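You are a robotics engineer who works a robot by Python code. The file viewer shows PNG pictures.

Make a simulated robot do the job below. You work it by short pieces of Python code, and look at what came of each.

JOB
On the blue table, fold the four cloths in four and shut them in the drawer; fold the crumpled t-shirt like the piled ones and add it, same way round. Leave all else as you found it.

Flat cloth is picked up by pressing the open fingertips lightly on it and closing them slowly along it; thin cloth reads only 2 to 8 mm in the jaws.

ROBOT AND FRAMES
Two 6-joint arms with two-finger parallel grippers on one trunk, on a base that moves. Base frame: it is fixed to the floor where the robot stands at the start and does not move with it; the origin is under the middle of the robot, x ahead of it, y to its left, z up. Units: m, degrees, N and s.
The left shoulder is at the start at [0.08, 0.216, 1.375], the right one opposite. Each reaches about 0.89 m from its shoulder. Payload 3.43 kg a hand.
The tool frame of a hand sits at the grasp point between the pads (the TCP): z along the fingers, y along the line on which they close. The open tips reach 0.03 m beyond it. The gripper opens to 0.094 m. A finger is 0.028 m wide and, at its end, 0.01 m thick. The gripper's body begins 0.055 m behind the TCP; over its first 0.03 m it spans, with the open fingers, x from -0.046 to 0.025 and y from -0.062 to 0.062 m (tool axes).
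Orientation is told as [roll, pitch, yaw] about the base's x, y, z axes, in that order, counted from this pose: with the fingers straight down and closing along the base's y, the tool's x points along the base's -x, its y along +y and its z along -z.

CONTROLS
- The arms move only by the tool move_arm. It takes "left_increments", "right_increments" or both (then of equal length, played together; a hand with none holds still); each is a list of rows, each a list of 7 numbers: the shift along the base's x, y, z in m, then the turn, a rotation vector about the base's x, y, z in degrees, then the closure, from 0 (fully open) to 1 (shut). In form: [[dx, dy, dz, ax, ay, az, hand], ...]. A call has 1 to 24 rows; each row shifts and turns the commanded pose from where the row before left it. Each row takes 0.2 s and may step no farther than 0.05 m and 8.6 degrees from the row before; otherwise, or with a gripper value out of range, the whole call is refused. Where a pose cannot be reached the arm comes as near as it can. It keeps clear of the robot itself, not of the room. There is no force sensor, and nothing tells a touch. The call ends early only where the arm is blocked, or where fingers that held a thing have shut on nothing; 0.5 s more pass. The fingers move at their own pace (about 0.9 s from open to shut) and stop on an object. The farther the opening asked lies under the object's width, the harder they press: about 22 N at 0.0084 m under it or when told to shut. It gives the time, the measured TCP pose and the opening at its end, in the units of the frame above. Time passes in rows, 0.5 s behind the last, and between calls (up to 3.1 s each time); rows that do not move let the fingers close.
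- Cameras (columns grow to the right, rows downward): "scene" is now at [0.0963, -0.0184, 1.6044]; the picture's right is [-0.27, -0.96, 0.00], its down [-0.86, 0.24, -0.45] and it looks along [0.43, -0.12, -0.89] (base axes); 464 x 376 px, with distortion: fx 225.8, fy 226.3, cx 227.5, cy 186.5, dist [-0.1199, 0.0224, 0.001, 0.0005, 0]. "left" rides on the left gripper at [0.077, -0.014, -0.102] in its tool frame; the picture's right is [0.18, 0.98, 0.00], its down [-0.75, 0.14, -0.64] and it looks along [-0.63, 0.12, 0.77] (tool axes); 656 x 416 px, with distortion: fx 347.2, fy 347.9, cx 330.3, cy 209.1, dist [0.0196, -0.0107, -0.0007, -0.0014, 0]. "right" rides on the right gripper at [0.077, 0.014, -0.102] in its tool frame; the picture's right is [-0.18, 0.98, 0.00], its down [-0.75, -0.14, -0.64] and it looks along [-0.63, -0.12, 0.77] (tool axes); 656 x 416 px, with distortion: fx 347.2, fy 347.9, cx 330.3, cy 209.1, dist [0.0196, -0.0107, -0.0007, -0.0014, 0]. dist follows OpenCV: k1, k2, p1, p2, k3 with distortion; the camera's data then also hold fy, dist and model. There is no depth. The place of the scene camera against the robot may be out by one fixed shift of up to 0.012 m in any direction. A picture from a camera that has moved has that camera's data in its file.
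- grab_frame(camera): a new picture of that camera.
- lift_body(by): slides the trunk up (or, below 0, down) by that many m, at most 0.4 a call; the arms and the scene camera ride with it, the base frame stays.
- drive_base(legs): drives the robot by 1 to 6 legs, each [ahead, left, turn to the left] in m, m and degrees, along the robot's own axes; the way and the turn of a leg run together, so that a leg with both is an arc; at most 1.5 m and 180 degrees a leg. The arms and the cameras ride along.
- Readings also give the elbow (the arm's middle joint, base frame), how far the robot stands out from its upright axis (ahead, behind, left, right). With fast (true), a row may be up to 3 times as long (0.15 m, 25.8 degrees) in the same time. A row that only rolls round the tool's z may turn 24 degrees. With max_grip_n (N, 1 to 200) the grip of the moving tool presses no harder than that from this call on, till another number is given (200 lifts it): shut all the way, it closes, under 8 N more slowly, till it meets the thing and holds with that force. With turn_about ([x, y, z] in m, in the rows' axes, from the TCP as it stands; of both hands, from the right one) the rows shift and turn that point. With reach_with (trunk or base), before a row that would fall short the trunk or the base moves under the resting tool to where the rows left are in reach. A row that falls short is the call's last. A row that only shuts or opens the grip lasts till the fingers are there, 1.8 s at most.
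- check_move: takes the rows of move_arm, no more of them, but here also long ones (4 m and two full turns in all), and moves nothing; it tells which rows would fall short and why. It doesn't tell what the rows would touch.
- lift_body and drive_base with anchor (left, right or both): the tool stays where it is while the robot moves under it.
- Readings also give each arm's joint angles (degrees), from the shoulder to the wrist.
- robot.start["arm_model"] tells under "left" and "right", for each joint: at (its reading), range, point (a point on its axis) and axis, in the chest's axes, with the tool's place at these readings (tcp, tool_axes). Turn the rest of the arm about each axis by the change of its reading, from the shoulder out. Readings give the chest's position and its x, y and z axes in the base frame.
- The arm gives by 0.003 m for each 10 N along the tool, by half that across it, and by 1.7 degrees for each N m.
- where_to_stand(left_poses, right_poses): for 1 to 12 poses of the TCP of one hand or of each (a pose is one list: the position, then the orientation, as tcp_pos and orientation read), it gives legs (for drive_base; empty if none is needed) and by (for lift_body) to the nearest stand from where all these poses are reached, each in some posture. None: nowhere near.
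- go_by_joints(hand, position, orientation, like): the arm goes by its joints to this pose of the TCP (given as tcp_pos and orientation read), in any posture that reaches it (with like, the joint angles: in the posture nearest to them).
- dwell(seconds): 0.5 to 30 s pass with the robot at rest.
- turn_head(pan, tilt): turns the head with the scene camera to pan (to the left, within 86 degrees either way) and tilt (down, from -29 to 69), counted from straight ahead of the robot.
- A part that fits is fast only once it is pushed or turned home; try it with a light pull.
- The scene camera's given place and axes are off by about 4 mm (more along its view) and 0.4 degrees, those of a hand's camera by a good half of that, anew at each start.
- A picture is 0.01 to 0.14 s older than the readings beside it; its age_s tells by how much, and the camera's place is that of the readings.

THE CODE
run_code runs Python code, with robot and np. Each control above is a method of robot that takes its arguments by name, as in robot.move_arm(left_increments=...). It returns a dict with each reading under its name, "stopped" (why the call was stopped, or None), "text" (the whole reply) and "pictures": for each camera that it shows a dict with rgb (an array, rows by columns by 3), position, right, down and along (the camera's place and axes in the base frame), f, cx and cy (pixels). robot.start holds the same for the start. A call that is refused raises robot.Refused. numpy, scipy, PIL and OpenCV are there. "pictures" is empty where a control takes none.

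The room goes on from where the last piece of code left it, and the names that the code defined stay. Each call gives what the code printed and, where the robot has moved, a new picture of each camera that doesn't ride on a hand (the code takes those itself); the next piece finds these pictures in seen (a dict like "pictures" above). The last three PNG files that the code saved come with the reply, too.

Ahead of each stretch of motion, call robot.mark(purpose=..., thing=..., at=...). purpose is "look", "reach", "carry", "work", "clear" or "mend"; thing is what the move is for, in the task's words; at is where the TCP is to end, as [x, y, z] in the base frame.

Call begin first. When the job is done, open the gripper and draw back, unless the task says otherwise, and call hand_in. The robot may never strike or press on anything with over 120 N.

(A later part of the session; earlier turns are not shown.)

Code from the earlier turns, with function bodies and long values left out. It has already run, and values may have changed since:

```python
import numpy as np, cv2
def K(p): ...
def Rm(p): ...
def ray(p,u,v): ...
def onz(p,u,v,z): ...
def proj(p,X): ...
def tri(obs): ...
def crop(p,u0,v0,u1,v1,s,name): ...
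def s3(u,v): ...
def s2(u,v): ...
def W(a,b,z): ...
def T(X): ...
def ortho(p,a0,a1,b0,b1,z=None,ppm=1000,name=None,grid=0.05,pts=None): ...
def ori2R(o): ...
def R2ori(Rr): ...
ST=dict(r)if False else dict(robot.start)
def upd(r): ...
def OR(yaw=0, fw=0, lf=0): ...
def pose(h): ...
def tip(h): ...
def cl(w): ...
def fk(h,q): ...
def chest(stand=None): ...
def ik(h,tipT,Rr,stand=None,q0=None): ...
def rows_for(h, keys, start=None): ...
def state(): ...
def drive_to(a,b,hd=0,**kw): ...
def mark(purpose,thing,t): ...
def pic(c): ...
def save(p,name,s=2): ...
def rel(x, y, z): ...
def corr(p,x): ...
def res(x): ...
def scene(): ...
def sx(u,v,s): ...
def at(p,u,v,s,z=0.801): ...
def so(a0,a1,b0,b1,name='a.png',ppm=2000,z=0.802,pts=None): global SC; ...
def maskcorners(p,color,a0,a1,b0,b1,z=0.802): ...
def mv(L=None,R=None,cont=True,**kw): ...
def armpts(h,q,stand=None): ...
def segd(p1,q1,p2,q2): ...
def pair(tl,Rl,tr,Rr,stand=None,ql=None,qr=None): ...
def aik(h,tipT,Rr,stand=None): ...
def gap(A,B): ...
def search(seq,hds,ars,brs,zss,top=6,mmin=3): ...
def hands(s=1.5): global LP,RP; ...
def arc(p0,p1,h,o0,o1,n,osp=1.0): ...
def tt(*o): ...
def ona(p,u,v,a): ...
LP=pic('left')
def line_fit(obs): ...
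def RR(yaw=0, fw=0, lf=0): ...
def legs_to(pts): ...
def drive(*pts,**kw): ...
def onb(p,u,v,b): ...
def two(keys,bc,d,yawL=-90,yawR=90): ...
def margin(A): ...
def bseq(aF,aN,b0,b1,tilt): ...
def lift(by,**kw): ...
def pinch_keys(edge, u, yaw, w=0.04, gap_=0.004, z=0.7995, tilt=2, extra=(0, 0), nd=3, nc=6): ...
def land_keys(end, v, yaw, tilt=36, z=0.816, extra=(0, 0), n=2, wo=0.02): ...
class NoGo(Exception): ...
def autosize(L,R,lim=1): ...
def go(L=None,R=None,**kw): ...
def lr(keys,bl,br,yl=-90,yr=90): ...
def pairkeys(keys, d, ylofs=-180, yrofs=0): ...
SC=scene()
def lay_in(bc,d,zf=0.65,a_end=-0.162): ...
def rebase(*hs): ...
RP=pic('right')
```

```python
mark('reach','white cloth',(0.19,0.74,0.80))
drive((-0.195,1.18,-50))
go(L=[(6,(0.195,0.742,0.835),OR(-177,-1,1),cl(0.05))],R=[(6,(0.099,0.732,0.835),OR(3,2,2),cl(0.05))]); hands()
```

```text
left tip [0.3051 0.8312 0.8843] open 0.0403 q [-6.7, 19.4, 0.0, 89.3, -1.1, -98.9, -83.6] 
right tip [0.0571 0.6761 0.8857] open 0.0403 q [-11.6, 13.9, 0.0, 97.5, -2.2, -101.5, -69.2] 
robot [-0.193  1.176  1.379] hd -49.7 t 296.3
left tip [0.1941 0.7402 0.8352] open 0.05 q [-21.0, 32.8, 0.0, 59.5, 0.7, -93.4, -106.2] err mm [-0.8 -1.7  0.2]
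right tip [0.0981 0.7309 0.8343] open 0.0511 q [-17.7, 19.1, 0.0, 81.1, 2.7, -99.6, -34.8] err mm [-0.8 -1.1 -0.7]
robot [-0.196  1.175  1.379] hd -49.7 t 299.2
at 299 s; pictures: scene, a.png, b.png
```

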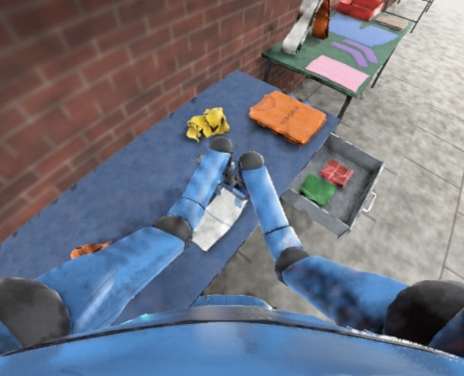

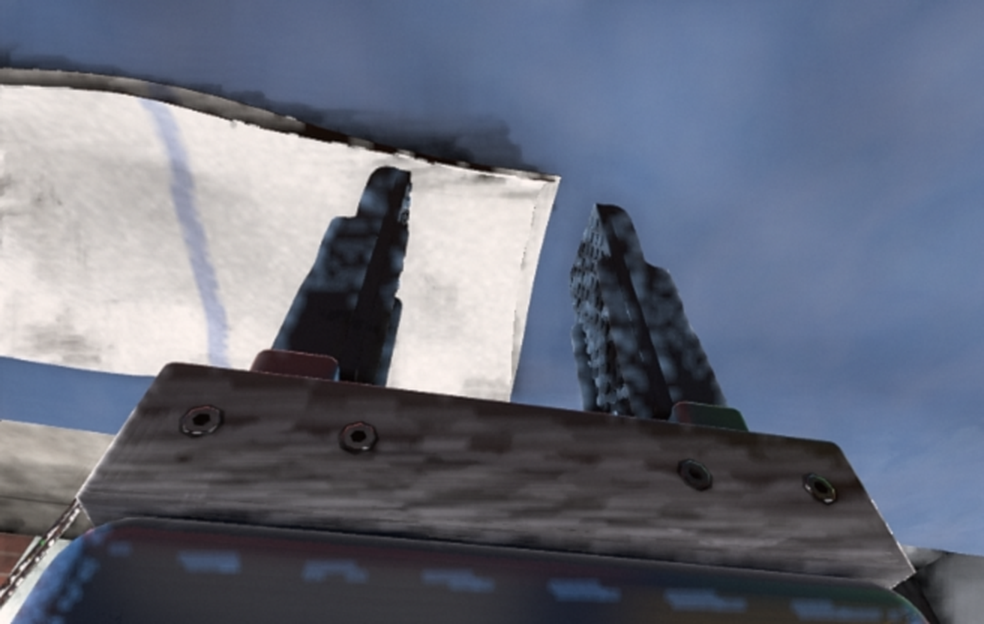

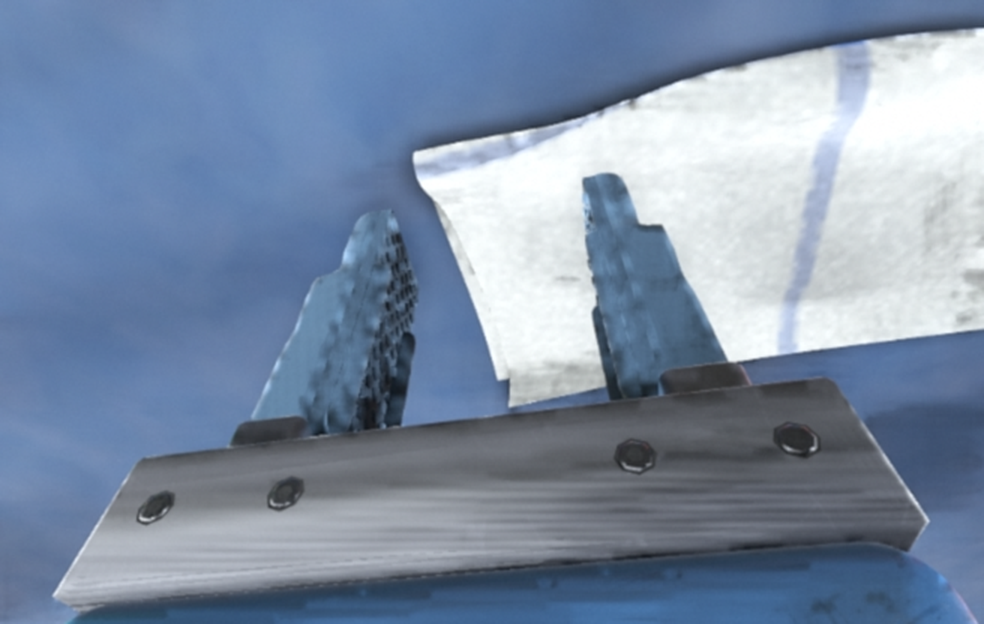

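```python
cF=at(LP,560,177,1.5);cN=at(RP,413,155,1.5,0.806);print(cF,cN); rebase()
aF=cF[0]-0.015;aN=min(cN[0]+0.012,aF-0.0935)
kl,pl=pinch_keys((aF,cF[1]-0.001),(0,1),-180,w=0.048,tilt=2,z=0.799,nc=8,extra=(-1,0),nd=4); kr,pr=pinch_keys((aN,cN[1]),(0,1),0,w=0.048,tilt=2,z=0.7992,nc=8,extra=(1,0),nd=4)
print(pl,pr)
go(L=kl,R=kr)
assert ST['left_opening']>0.001 and ST['right_opening']>0.001
mark('work','white cloth',(0.17,0.945,0.82))
go(L=[(1,(pl[0],pl[1]+0.003,0.82),OR(-180,-1,-1),None),(1,(pl[0]-0.001,pl[1]+0.012,0.84),OR(-180,-1,-6),None)],R=[(1,(pr[0],pr[1]+0.003,0.82),OR(0,3,-1),None),(1,(pr[0]-0.001,pr[1]+0.012,0.84),OR(0,5,-6),None)]); hands()
```

```text
[0.1984 0.7199 0.801 ] [0.086  0.7074 0.806 ]
[0.1834 0.7589] [0.0899 0.7474]
left tip [0.1831 0.7582 0.8018] open 0.008 q [-21.7, 30.0, 0.0, 58.2, 0.3, -90.2, -108.4] err mm [-0.3 -0.6  0.8]
right tip [0.09   0.7475 0.8014] open 0.0133 q [-18.9, 16.7, 0.0, 78.8, 2.5, -95.2, -30.8] err mm [-0.2  0.1  0.2]
robot [-0.196  1.176  1.379] hd -49.7 t 302.6
left tip [0.1829 0.7701 0.8392] open 0.0035 q [-20.1, 21.5, 0.0, 78.4, 2.9, -94.5, -109.3] err mm [ 0.5 -0.8 -0.8]
right tip [0.0899 0.758  0.8399] open 0.0133 q [-23.0, 11.2, 0.0, 93.1, -2.9, -96.8, -27.4] err mm [ 0.9 -1.5 -0.1]
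robot [-0.195  1.174  1.379] hd -49.7 t 303.7
at 304 s; pictures: scene, a.png, b.png
```

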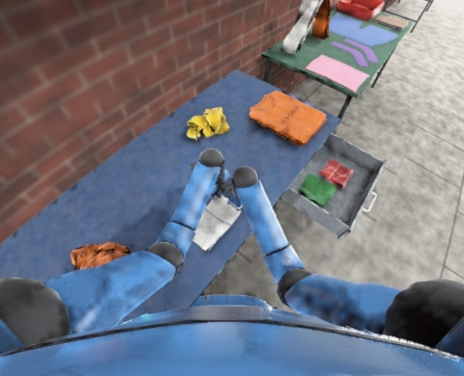

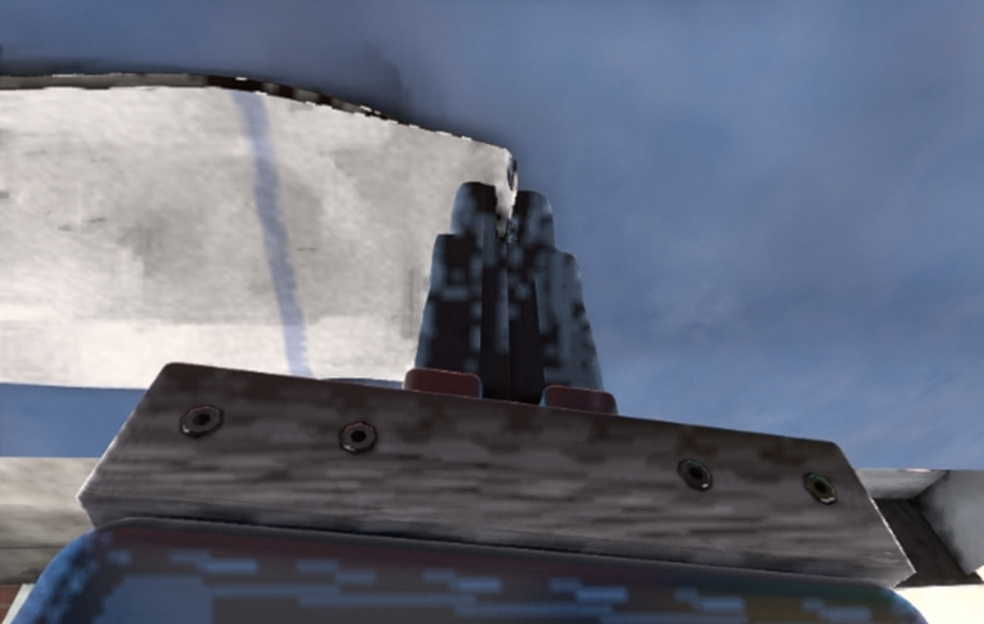

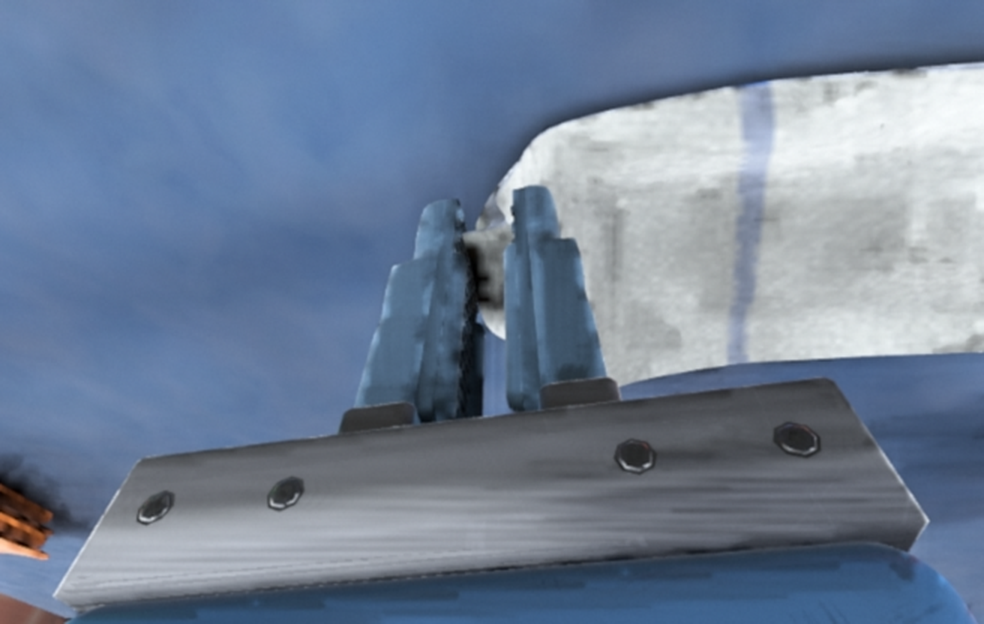

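```python
go(L=[(1,(0.18,0.785,0.853),OR(-180,-1,-13),None)],R=[(1,(0.086,0.774,0.853),OR(0,7,-13),None)],quiet=True)
drive((-0.196,1.29,-49.7))
go(L=[(2,(0.172,0.918,0.84),OR(-180,-2,-27),None),(1,(0.171,0.927,0.828),OR(-180,-2,-35),None)],R=[(2,(0.078,0.912,0.84),OR(0,8,-27),None),(1,(0.077,0.921,0.828),OR(0,8,-35),None)]); hands()
```

```text
left tip [0.1839 0.8901 0.8521] open 0.0035 q [-18.6, 15.1, 0.0, 89.4, 5.6, -92.8, -110.4] 
right tip [0.0906 0.8792 0.8521] open 0.0133 q [-27.7, 7.1, 0.0, 99.8, -9.0, -95.0, -24.2] 
robot [-0.191  1.28   1.379] hd -49.9 t 306.0
left tip [0.1714 0.9294 0.8298] open 0.0035 q [-12.3, -3.6, 0.0, 101.4, 19.0, -67.7, -120.2] err mm [0.5 2.5 1.7]
right tip [0.0773 0.9236 0.8292] open 0.0136 q [-45.9, -0.7, 0.0, 97.8, -34.4, -85.8, -5.2] err mm [0.3 2.6 1.1]
robot [-0.191  1.284  1.379] hd -49.9 t 307.3
at 307 s; pictures: scene, a.png, b.png
```

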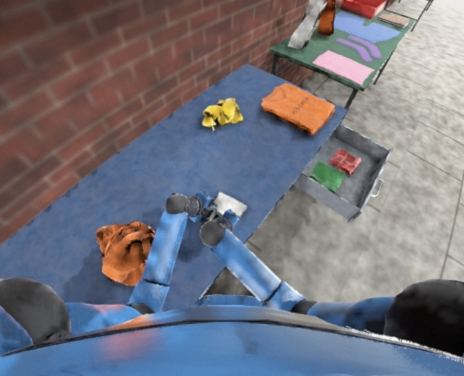

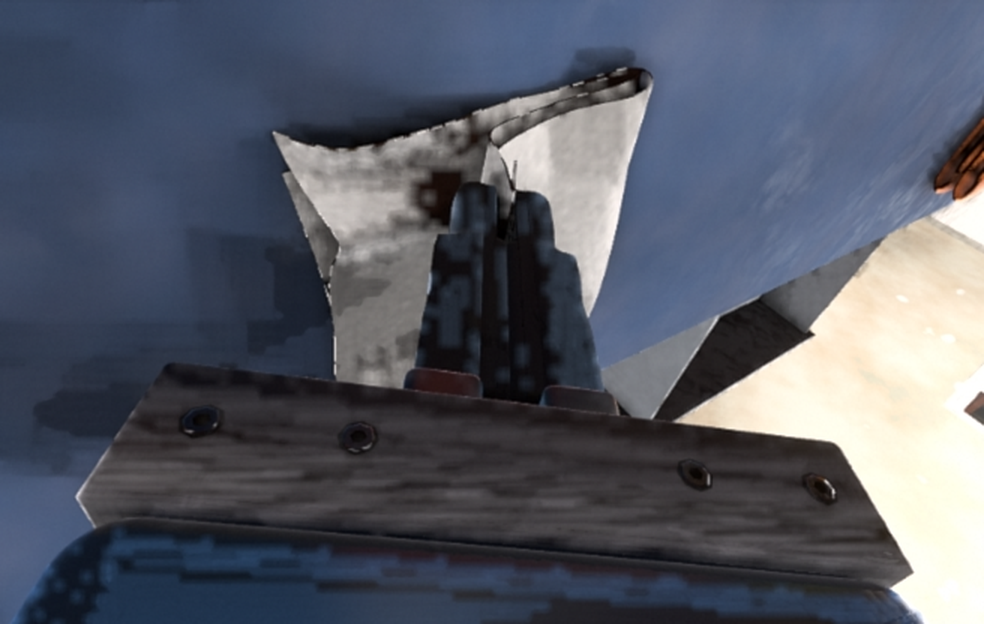

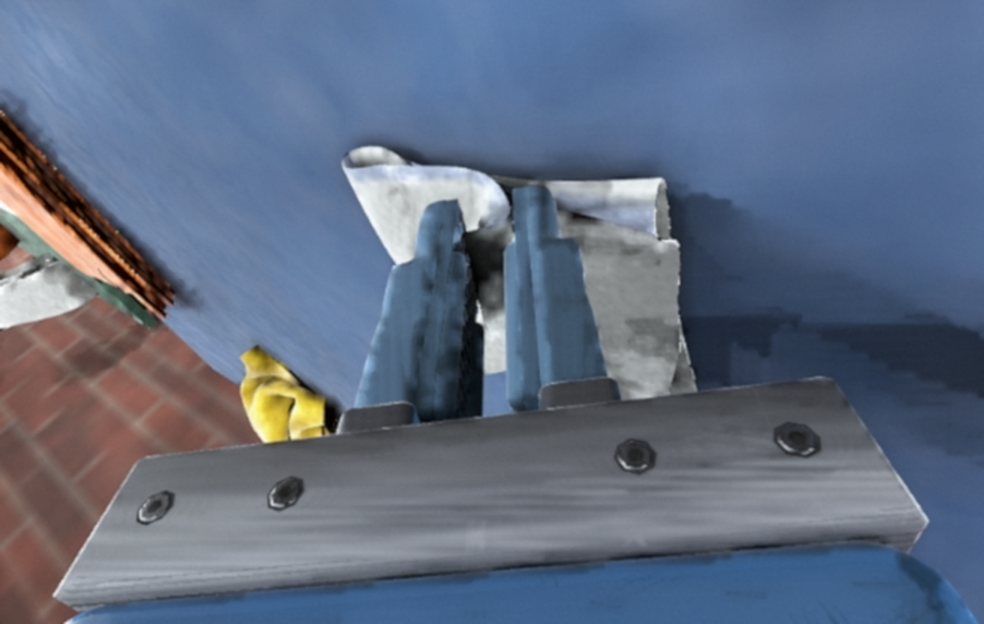

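```python
print('left end',at(LP,283,173,1.5),at(RP,664,182,1.5,0.803),'fold',at(LP,654,78,1.5,0.806),at(RP,342,162,1.5,0.806))
go(L=[(2,(0.171,0.939,0.818),OR(-180,-2,-38),None),(3,(0.171,0.939,0.822),None,cl(0.022)),(1,(0.171,0.943,0.822),None,None),(2,(0.171,0.982,0.829),OR(-180,-2,-34),None),(2,(0.175,0.96,0.875),OR(-180,-2,-24),None),(4,(0.182,0.865,0.845),OR(-180,-2,0),cl(0.048))],
   R=[(2,(0.077,0.933,0.818),OR(0,8,-38),None),(3,(0.077,0.933,0.822),None,cl(0.026)),(1,(0.077,0.937,0.822),None,None),(2,(0.077,0.976,0.829),OR(0,8,-34),None),(2,(0.078,0.955,0.875),OR(0,8,-24),None),(4,(0.085,0.86,0.845),OR(0,3,0),cl(0.048))]); hands()
```

```text
left end [0.1798 0.98   0.801 ] [0.073  0.9633 0.803 ] fold [0.202  0.8518 0.806 ] [0.0865 0.8265 0.806 ]
left tip [0.1817 0.8665 0.8449] open 0.0479 q [-21.6, 27.6, 0.0, 69.9, 1.9, -98.0, -108.1] err mm [-0.3  1.5 -0.1]
right tip [0.0857 0.8618 0.8452] open 0.0486 q [-19.6, 13.7, 0.0, 90.9, 1.6, -101.9, -29.9] err mm [0.6 1.8 0.2]
robot [-0.191  1.284  1.379] hd -49.9 t 311.2
at 311 s; pictures: scene, a.png, b.png
```

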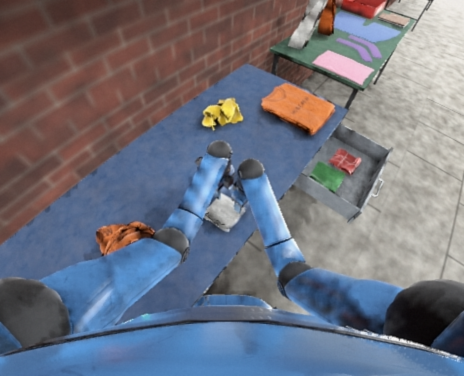

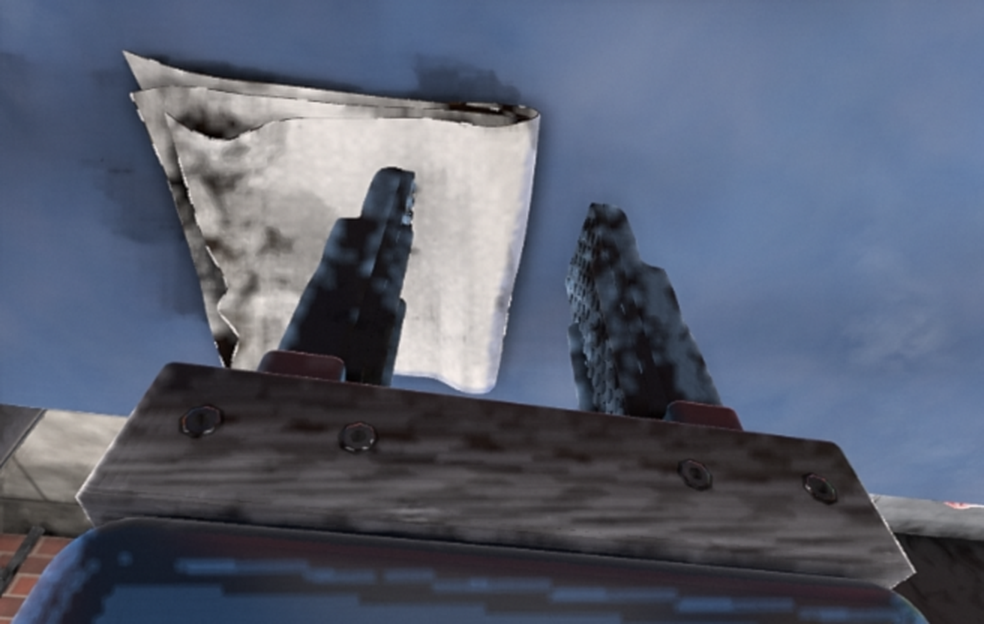

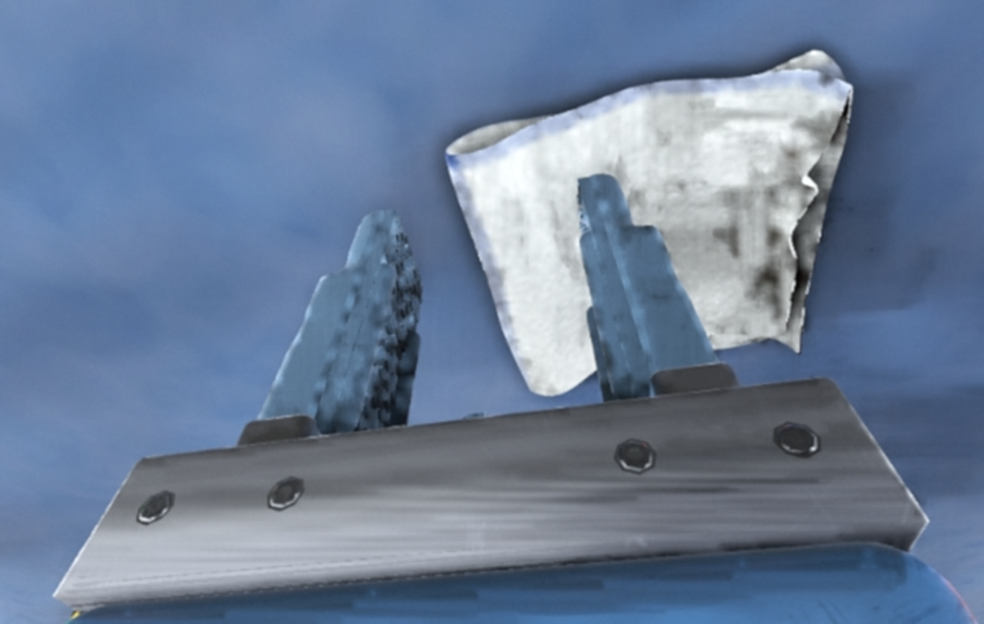

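```python
cF=at(LP,541,114,1.5,0.808);cN=at(RP,445,152,1.5,0.81);print(cF,cN); rebase()
t=(cF-cN)[:2];Lg=np.linalg.norm(t);t/=Lg;ang=np.degrees(np.arctan2(t[1],t[0]));u=np.array([-t[1],t[0]]);print(Lg,ang)
eF=cF[:2]-0.015*t; eN=eF-t*max(0.094,Lg-0.028)
kl,pl=pinch_keys(eF,u,-180+ang,w=0.048,gap_=0.005,tilt=3,z=0.8,nc=8,extra=(-1,0),nd=4); kr,pr=pinch_keys(eN,u,ang,w=0.048,gap_=0.005,tilt=3,z=0.8003,nc=8,extra=(1,0),nd=4)
d=np.hypot(*(pl-pr));print(pl,pr,d)
go(L=kl,R=kr)
assert ST['left_opening']>0.001 and ST['right_opening']>0.001
mark('carry','white cloth',(-0.16,0.41,0.68))
go(L=[(2,(pl[0],pl[1]+0.005,0.85),OR(-180+ang,-1,-5),None)],R=[(2,(pr[0],pr[1]+0.005,0.85),OR(ang,4,-5),None)]); hands()
```

```text
[0.2027 0.8564 0.808 ] [0.077  0.8472 0.81  ]
0.12603622495140035 4.1860219437258746
[0.18489321 0.89420104] [0.08711852 0.88704489] 0.09803622495140037
left tip [0.1852 0.8943 0.8033] open 0.0136 q [-20.9, 25.3, 0.0, 66.1, 0.4, -94.5, -104.9] err mm [0.4 0.2 1.3]
right tip [0.0865 0.8877 0.8025] open 0.0129 q [-21.9, 13.7, 0.0, 83.3, 2.9, -97.6, -32.2] err mm [-0.6  0.8  0.2]
robot [-0.192  1.284  1.379] hd -49.9 t 314.7
left tip [0.1849 0.9012 0.8513] open 0.0133 q [-19.4, 18.8, 0.0, 84.5, 2.9, -98.8, -105.8] err mm [0.  2.1 1.3]
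right tip [0.0867 0.8936 0.8506] open 0.0129 q [-25.7, 9.9, 0.0, 96.8, -3.1, -100.9, -29.1] err mm [-0.3  1.7  0.6]
robot [-0.192  1.285  1.379] hd -49.9 t 315.6
at 316 s; pictures: scene, a.png, b.png
```

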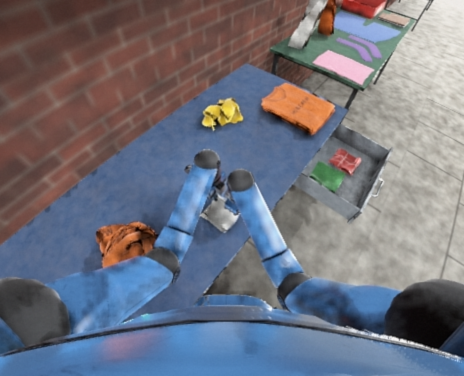

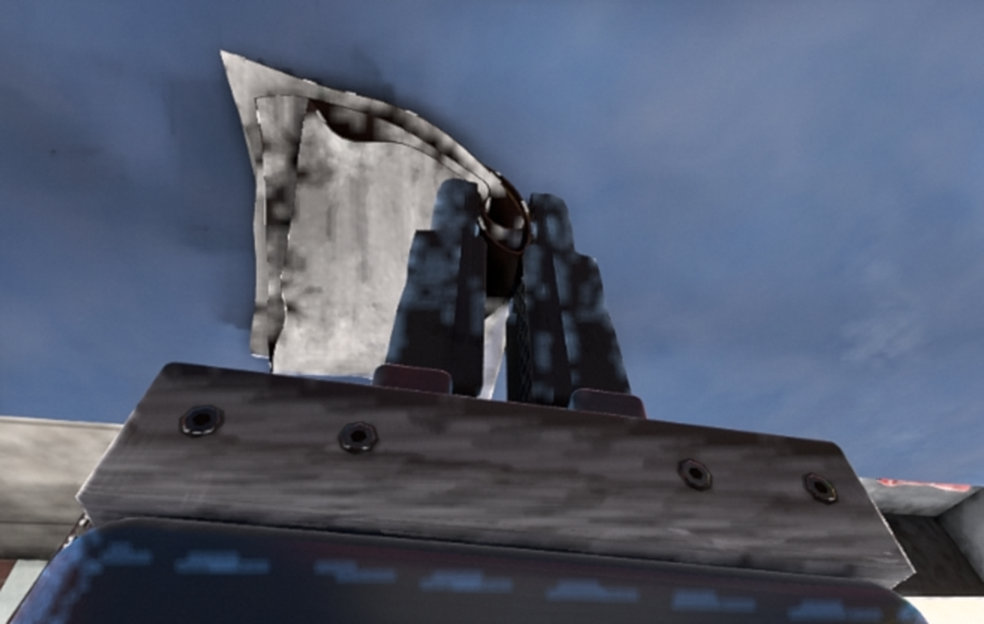

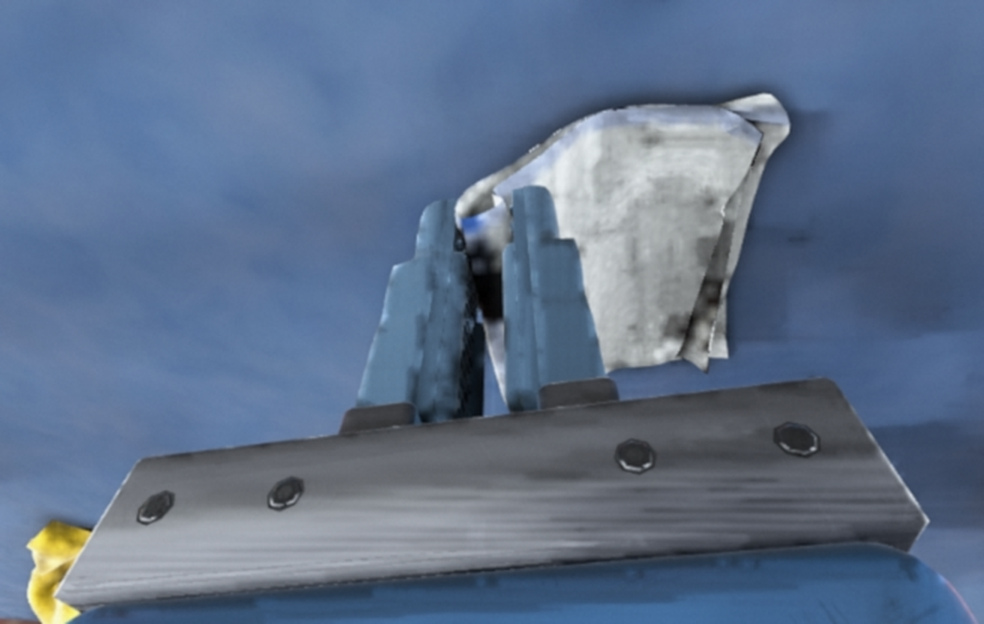

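```python
go(L=[(3,(0.183,0.90,0.925),OR(-172,8,-14),None)],R=[(3,(0.085,0.89,0.925),OR(8,12,-14),None)]); hands()
```

```text
left tip [0.1824 0.9013 0.926 ] open 0.0126 q [-22.5, 14.2, 0.0, 103.5, -2.9, -102.1, -100.8] err mm [-0.4  1.3  1.1]
right tip [0.0843 0.8908 0.9252] open 0.0129 q [-28.3, 5.9, 0.0, 113.8, -9.0, -103.1, -33.3] err mm [-0.7  1.   0.1]
robot [-0.192  1.284  1.379] hd -49.9 t 316.9
at 317 s; pictures: scene, a.png, b.png
```

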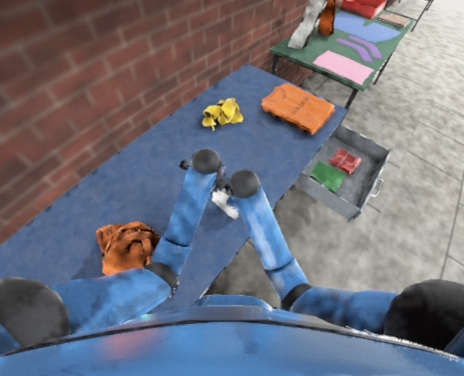

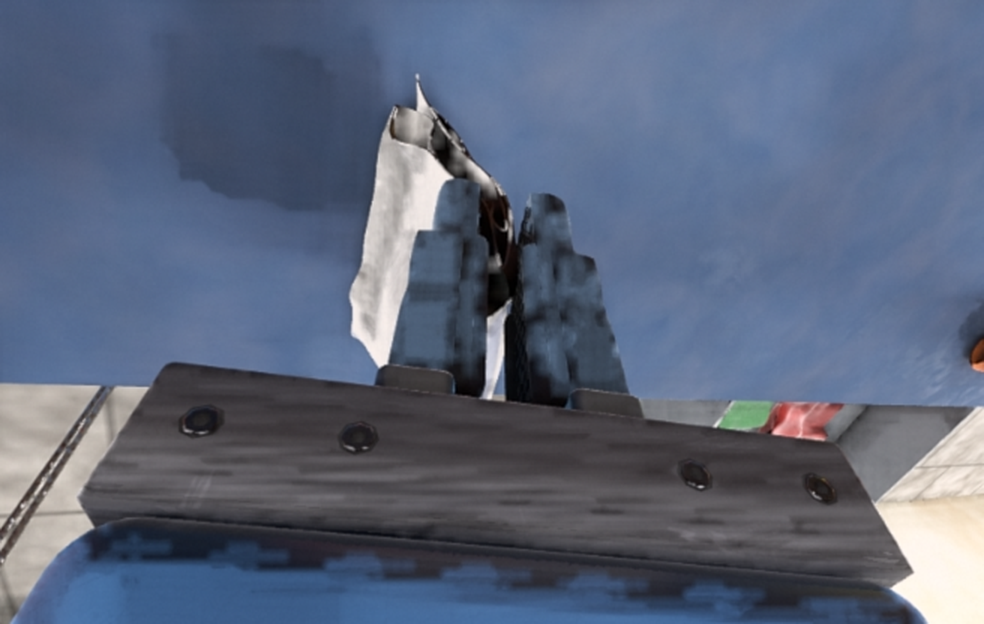

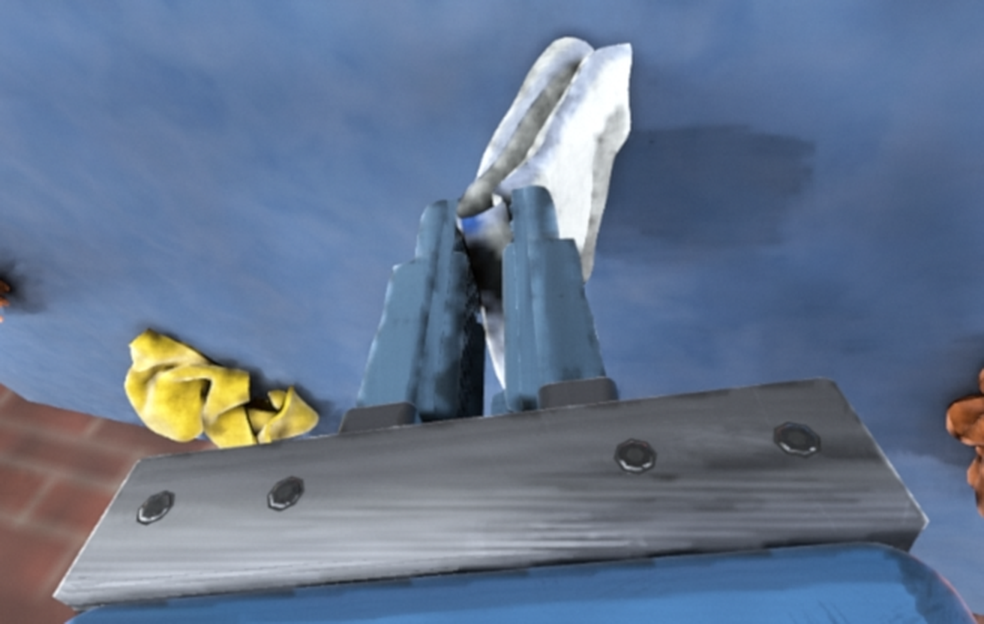

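```python
go(L=[(6,rel(0.48,d/2,0.94),RR(-90,26),None)],R=[(6,rel(0.48,-d/2,0.94),RR(90,26),None)],quiet=True)
drive((-0.58,0.88,-15),(-0.58,0.20,0))
hands(1)
```

```text
left tip [-0.1003  0.2368  0.9404] open 0.0059 q [-29.2, 1.8, 0.0, 119.5, -12.4, -97.8, -65.1] 
right tip [-0.1008  0.1382  0.9407] open 0.0123 q [-29.5, 1.9, 0.0, 119.5, -12.7, -98.2, -65.3] 
robot [-0.579  0.185  1.379] hd 0.2 t 328.3
at 329 s; pictures: scene, a.png, b.png
```

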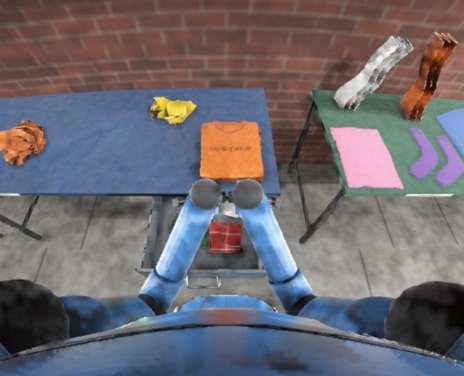

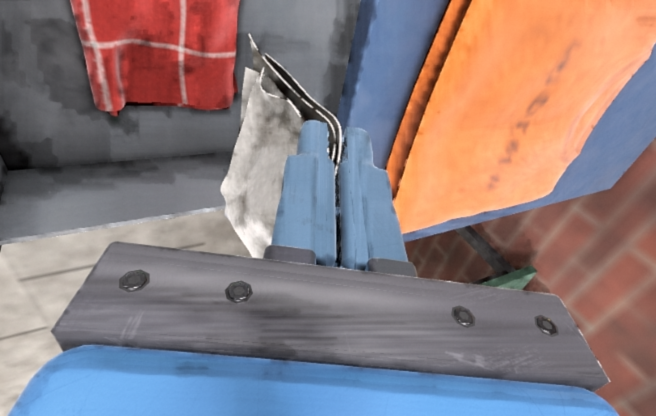

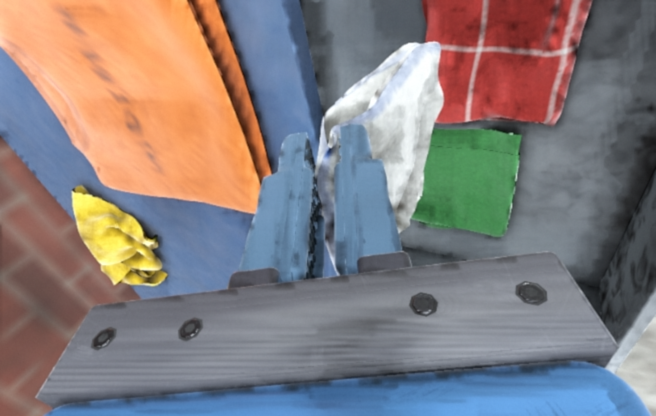

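```python
def lay_in(bc,d,zf=0.65,a_end=-0.162,hang=0.11,thing='cloth',wo=0.02,out=True):
    zt=zf+hang; a0=min(a_end+hang+0.035,-0.016)
    go(**two([(3,a0-0.015,zt+0.07,30,None),(2,a0,zt+0.012,32,None),(2,a0-0.045,zt-0.018,28,None),(2,(a0-0.045+a_end)/2,(zt-0.018+zf+0.018)/2-0.002,25,None),(2,a_end,zf+0.018,22,None)],bc,d),quiet=True)
    mark('clear',thing,(-0.15,bc+0.11,0.87))
    k=two([(3,a_end-0.002,zf+0.018,20,cl(wo)),(1,a_end-0.006,zf+0.018,18,None),(2,a_end-0.036,zf+0.027,6,None),(2,-0.19,0.75,4,None)],bc,d)
    k['L']+=[(3,(-0.15,bc+0.11,0.875),OR(-90,12),None)];k['R']+=[(3,(-0.15,bc-0.11,0.875),OR(90,12),None)]
    go(**k)
lay_in(0.197,d,zf=0.664,hang=0.09,thing='white cloth',wo=0.026); hands(); so(-0.3,0.05,0.05,0.5,'c.png',z=0.665)
```

```text
left tip [-0.1507  0.3092  0.8761] open 0.0259 q [-17.6, -4.5, 0.0, 117.7, -3.6, -101.6, -73.8] err mm [-0.7  2.2  1.1]
right tip [-0.1501  0.0886  0.8747] open 0.0262 q [-20.9, -3.3, 0.0, 116.3, -4.3, -101.9, -70.0] err mm [ 0.   1.6 -0.2]
robot [-0.58   0.188  1.379] hd 0.2 t 335.5
at 336 s; pictures: scene, a.png, b.png, c.png
```

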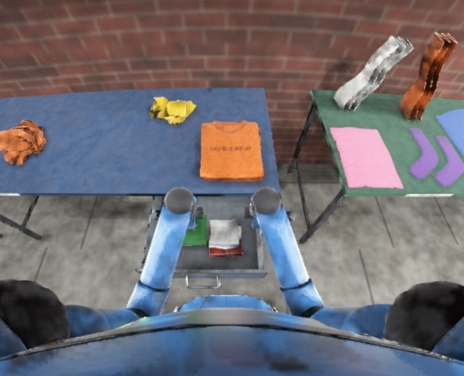

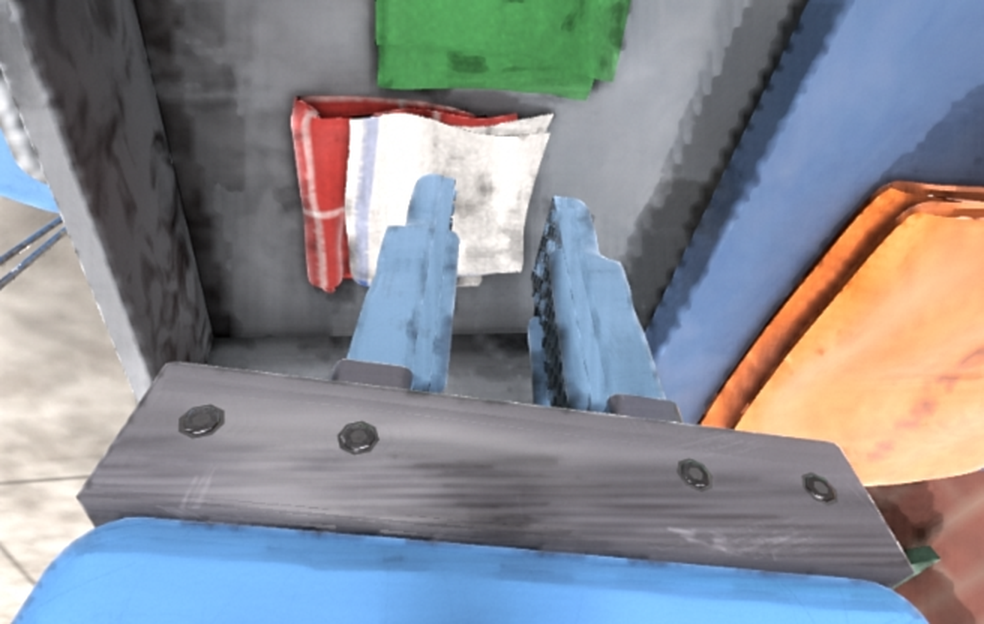

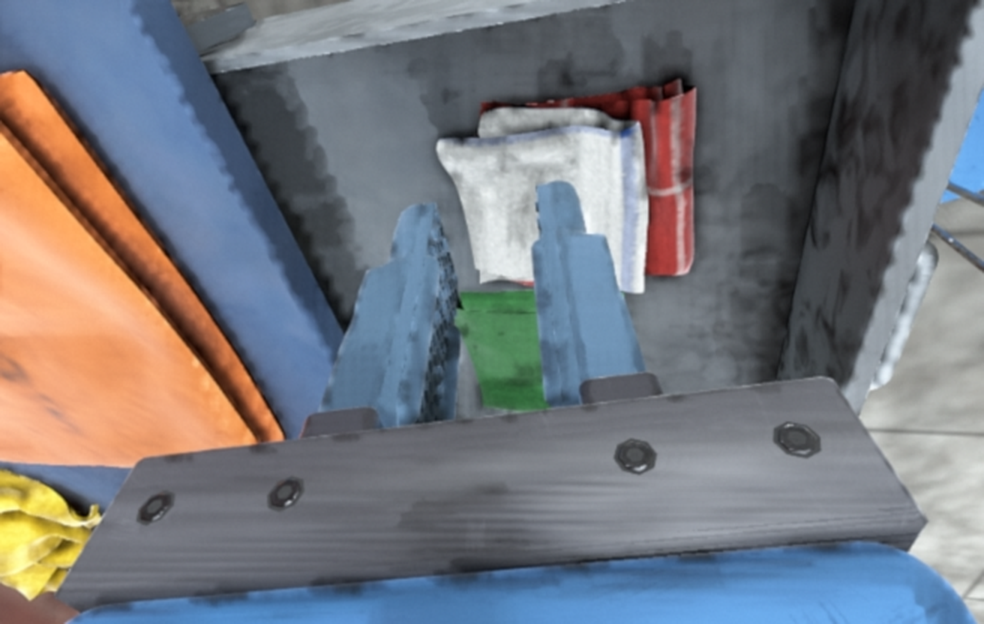

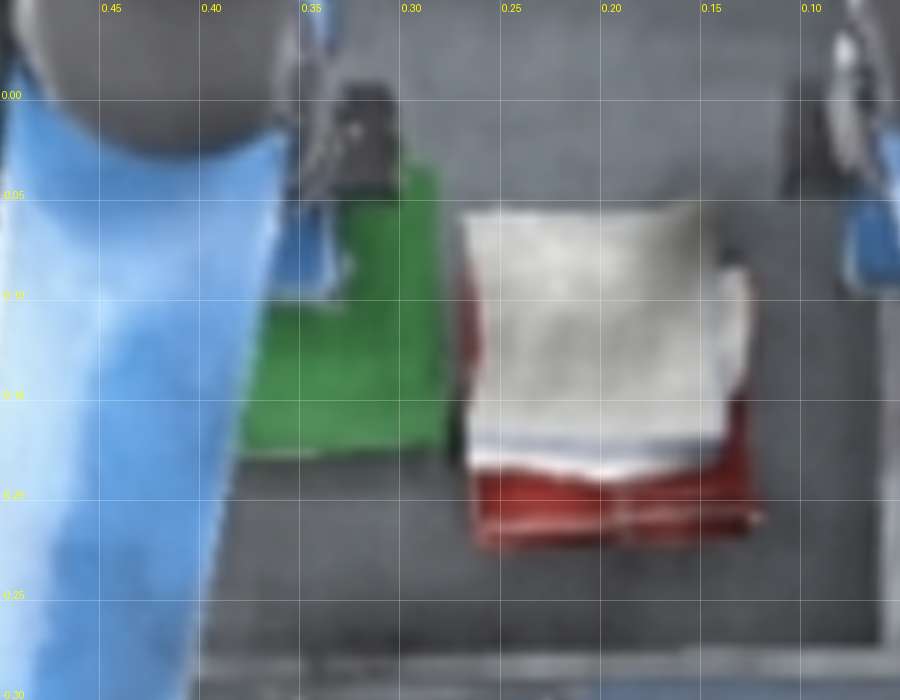

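```python
mark('reach','yellow cloth',(0.55,0.38,0.81))
drive((-0.58,0.78,8),(-0.19,0.76,30))
upd(robot.turn_head(pan=-45,tilt=52))
SC=scene(); ortho(SC,0.35,0.70,0.28,0.70,z=0.815,ppm=2500,name='c.png')
```

```text
left tip [0.1115 1.0728 0.876 ] open 0.0259 q [-17.6, -4.6, 0.0, 117.7, -3.6, -101.5, -73.7] 
right tip [0.2224 0.8819 0.8757] open 0.0262 q [-20.9, -3.3, 0.0, 116.3, -4.3, -102.1, -70.0] 
robot [-0.2    0.754  1.379] hd 30.3 t 342.3
at 344 s; pictures: scene, c.png
```

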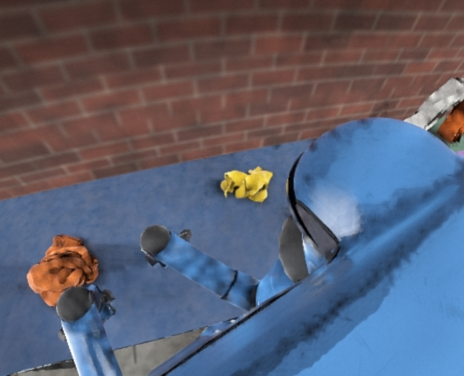

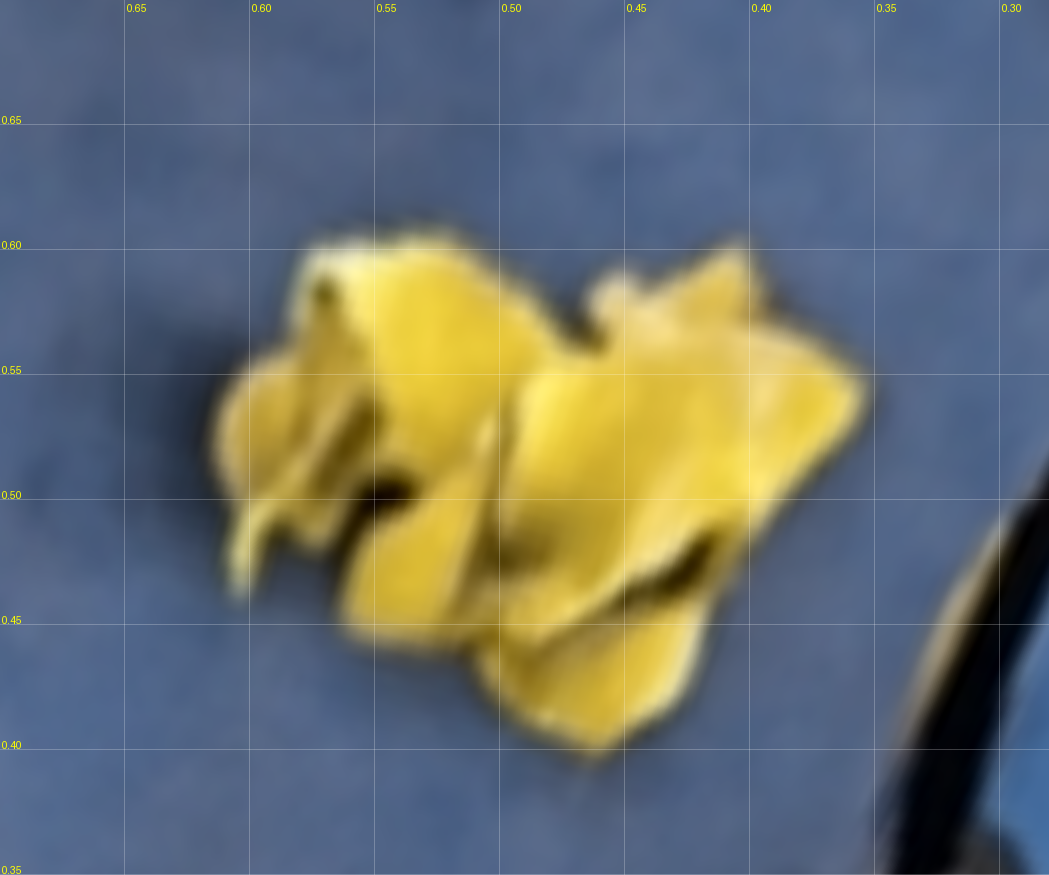

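```python
go(R=[(5,(0.40,0.68,0.92),OR(60,8),cl(0.06)),(6,(0.47,0.48,0.94),OR(0,3),None)])
RP=pic('right');save(RP,'a.png',2)
```

```text
left tip [0.1121 1.073  0.8757] open 0.0259 q [-17.6, -4.6, 0.0, 117.7, -3.6, -101.5, -73.7] 
right tip [0.4694 0.4803 0.9391] open 0.0602 q [45.0, 26.2, 0.0, 89.4, 1.0, -112.7, -14.5] err mm [-0.6  0.2 -0.9]
robot [-0.199  0.754  1.379] hd 30.3 t 348.0
at 348 s; pictures: scene, a.png
```

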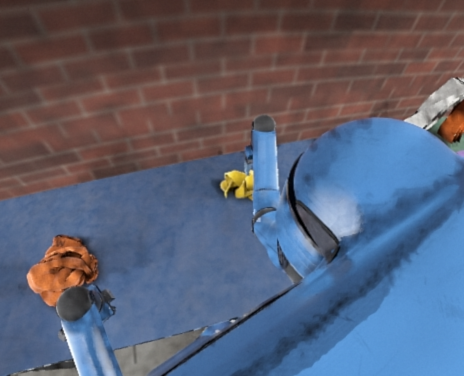

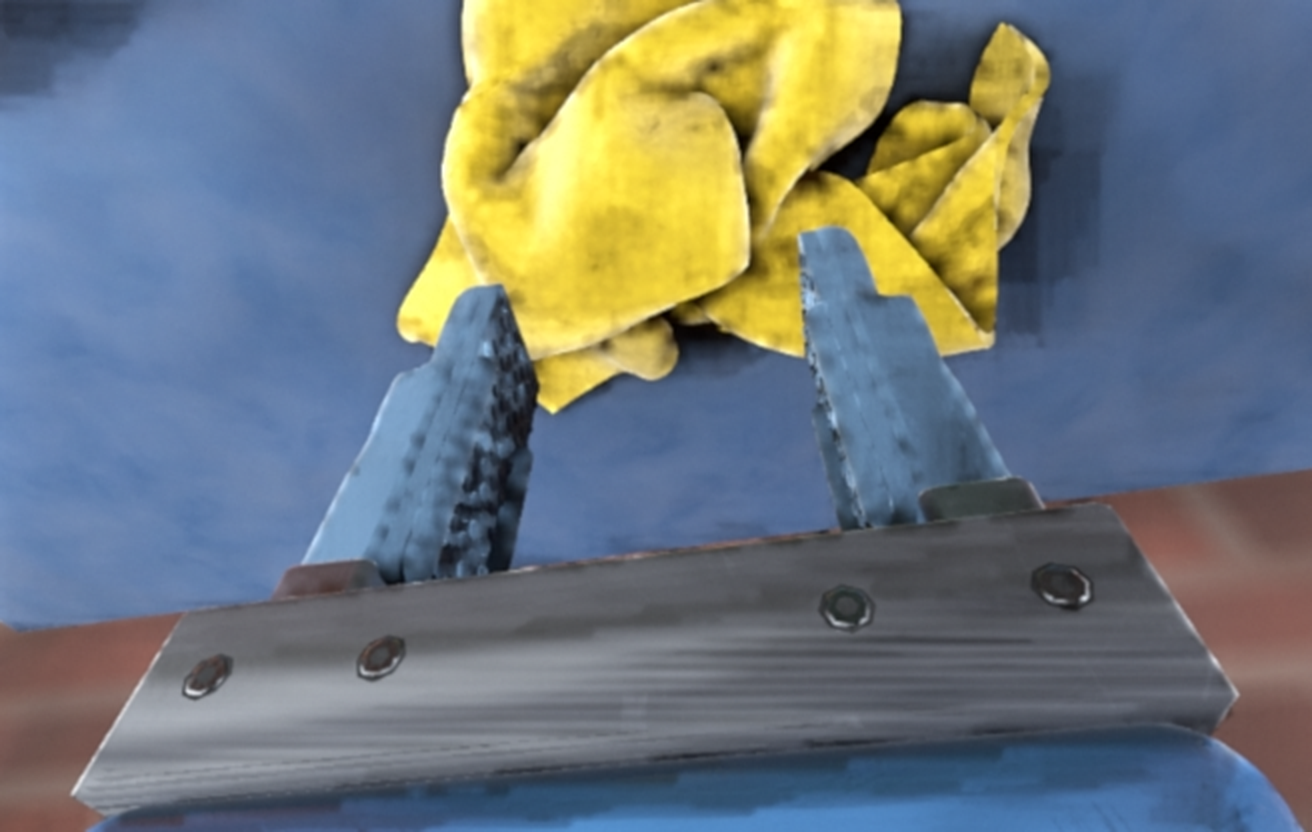

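```python
RP0=RP
go(R=[(4,(0.45,0.60,0.875),OR(0,0),cl(0.04))])
RP=pic('right');save(RP,'a.png',2); crop(RP0,420,0,560,190,6,'b.png')
```

```text
left tip [0.112  1.073  0.8758] open 0.0259 q [-17.6, -4.6, 0.0, 117.7, -3.6, -101.5, -73.7] 
right tip [0.449  0.6013 0.8749] open 0.0399 q [30.8, 19.5, 0.0, 87.9, 0.0, -107.3, -0.7] err mm [-1.   1.3 -0.1]
robot [-0.199  0.754  1.379] hd 30.3 t 349.4
at 349 s; pictures: scene, a.png, b.png
```

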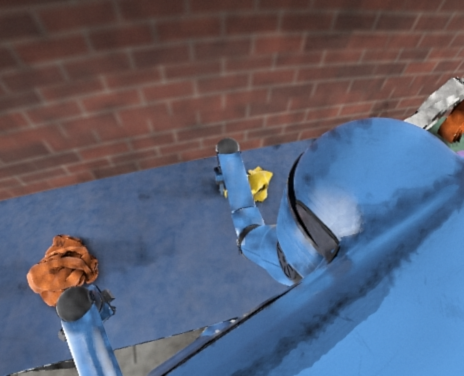

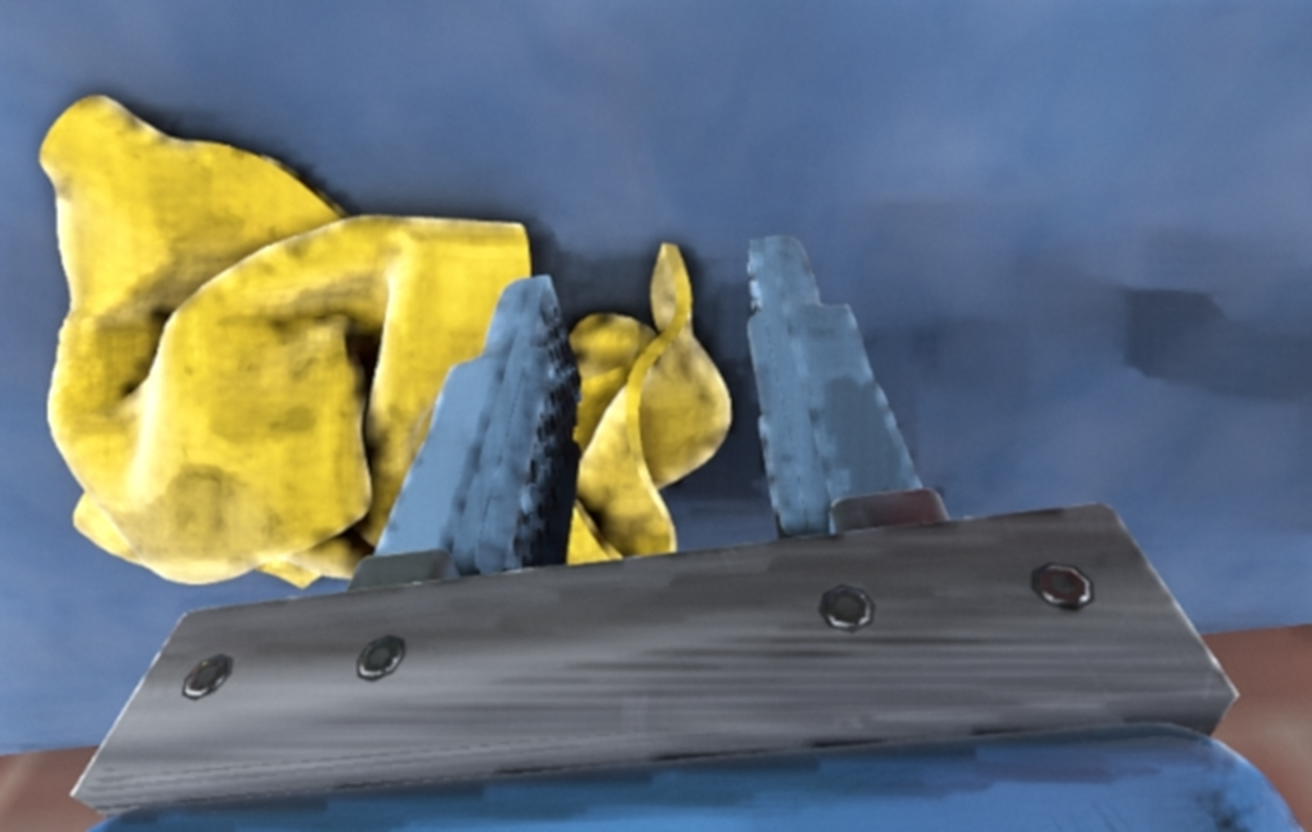

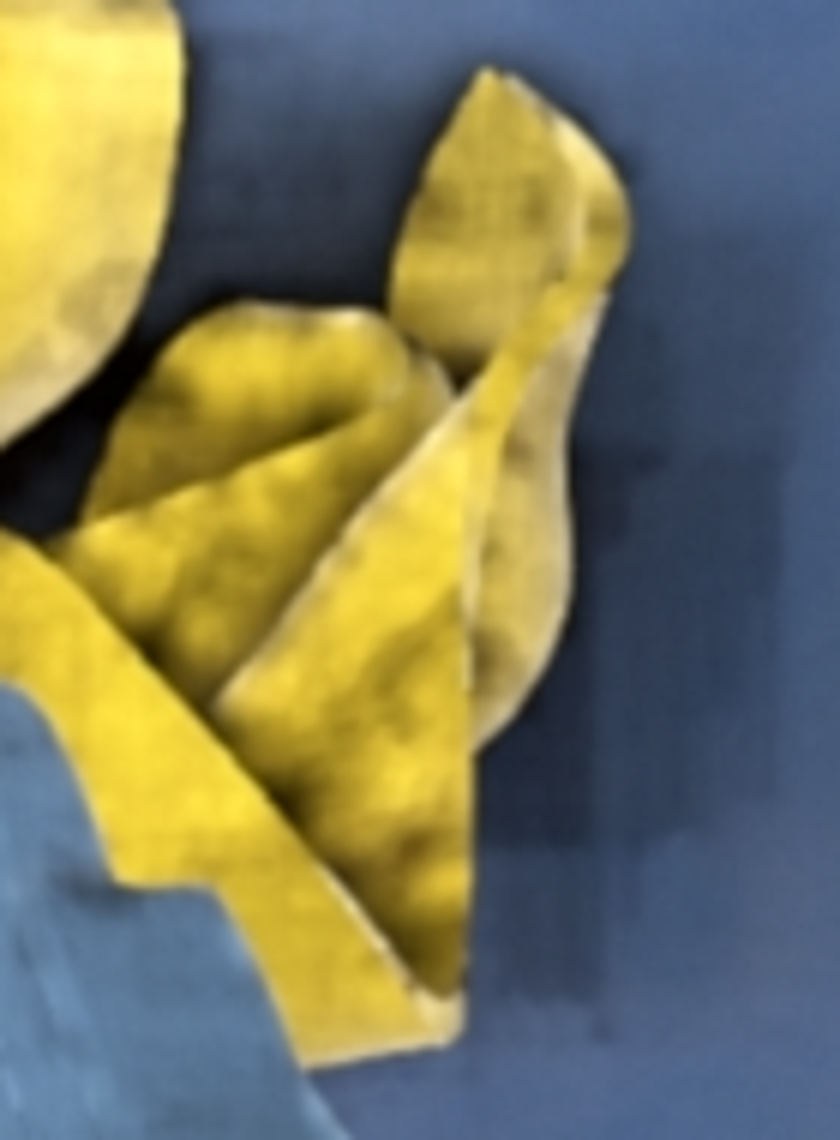

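```python
tt((RP,668,244,2),(RP0,1003,24,2)); tt((RP,686,305,2),(RP0,1042,72,2)); tt((RP,632,395,2),(RP0,1003,130,2)); tt((RP,653,300,2),(RP0,972,100,2))
print(at(RP0,553,412,2,0.803))
```

```text
[0.4701 0.6003 0.8052] [array([0.2, 0.5]), array([-0.2, -0.5])]
[0.4781 0.6042 0.8306] [array([0.6, 1.2]), array([-0.5, -1.1])]
[0.486  0.5856 0.8553] [array([-1.8, -2.9]), array([1.4, 2.8])]
[0.4917 0.5922 0.8045] [array([1.6, 3.4]), array([-1.2, -3.3])]
[0.6127 0.399  0.803 ]
at 349 s; pictures: none, as the robot has not moved
```

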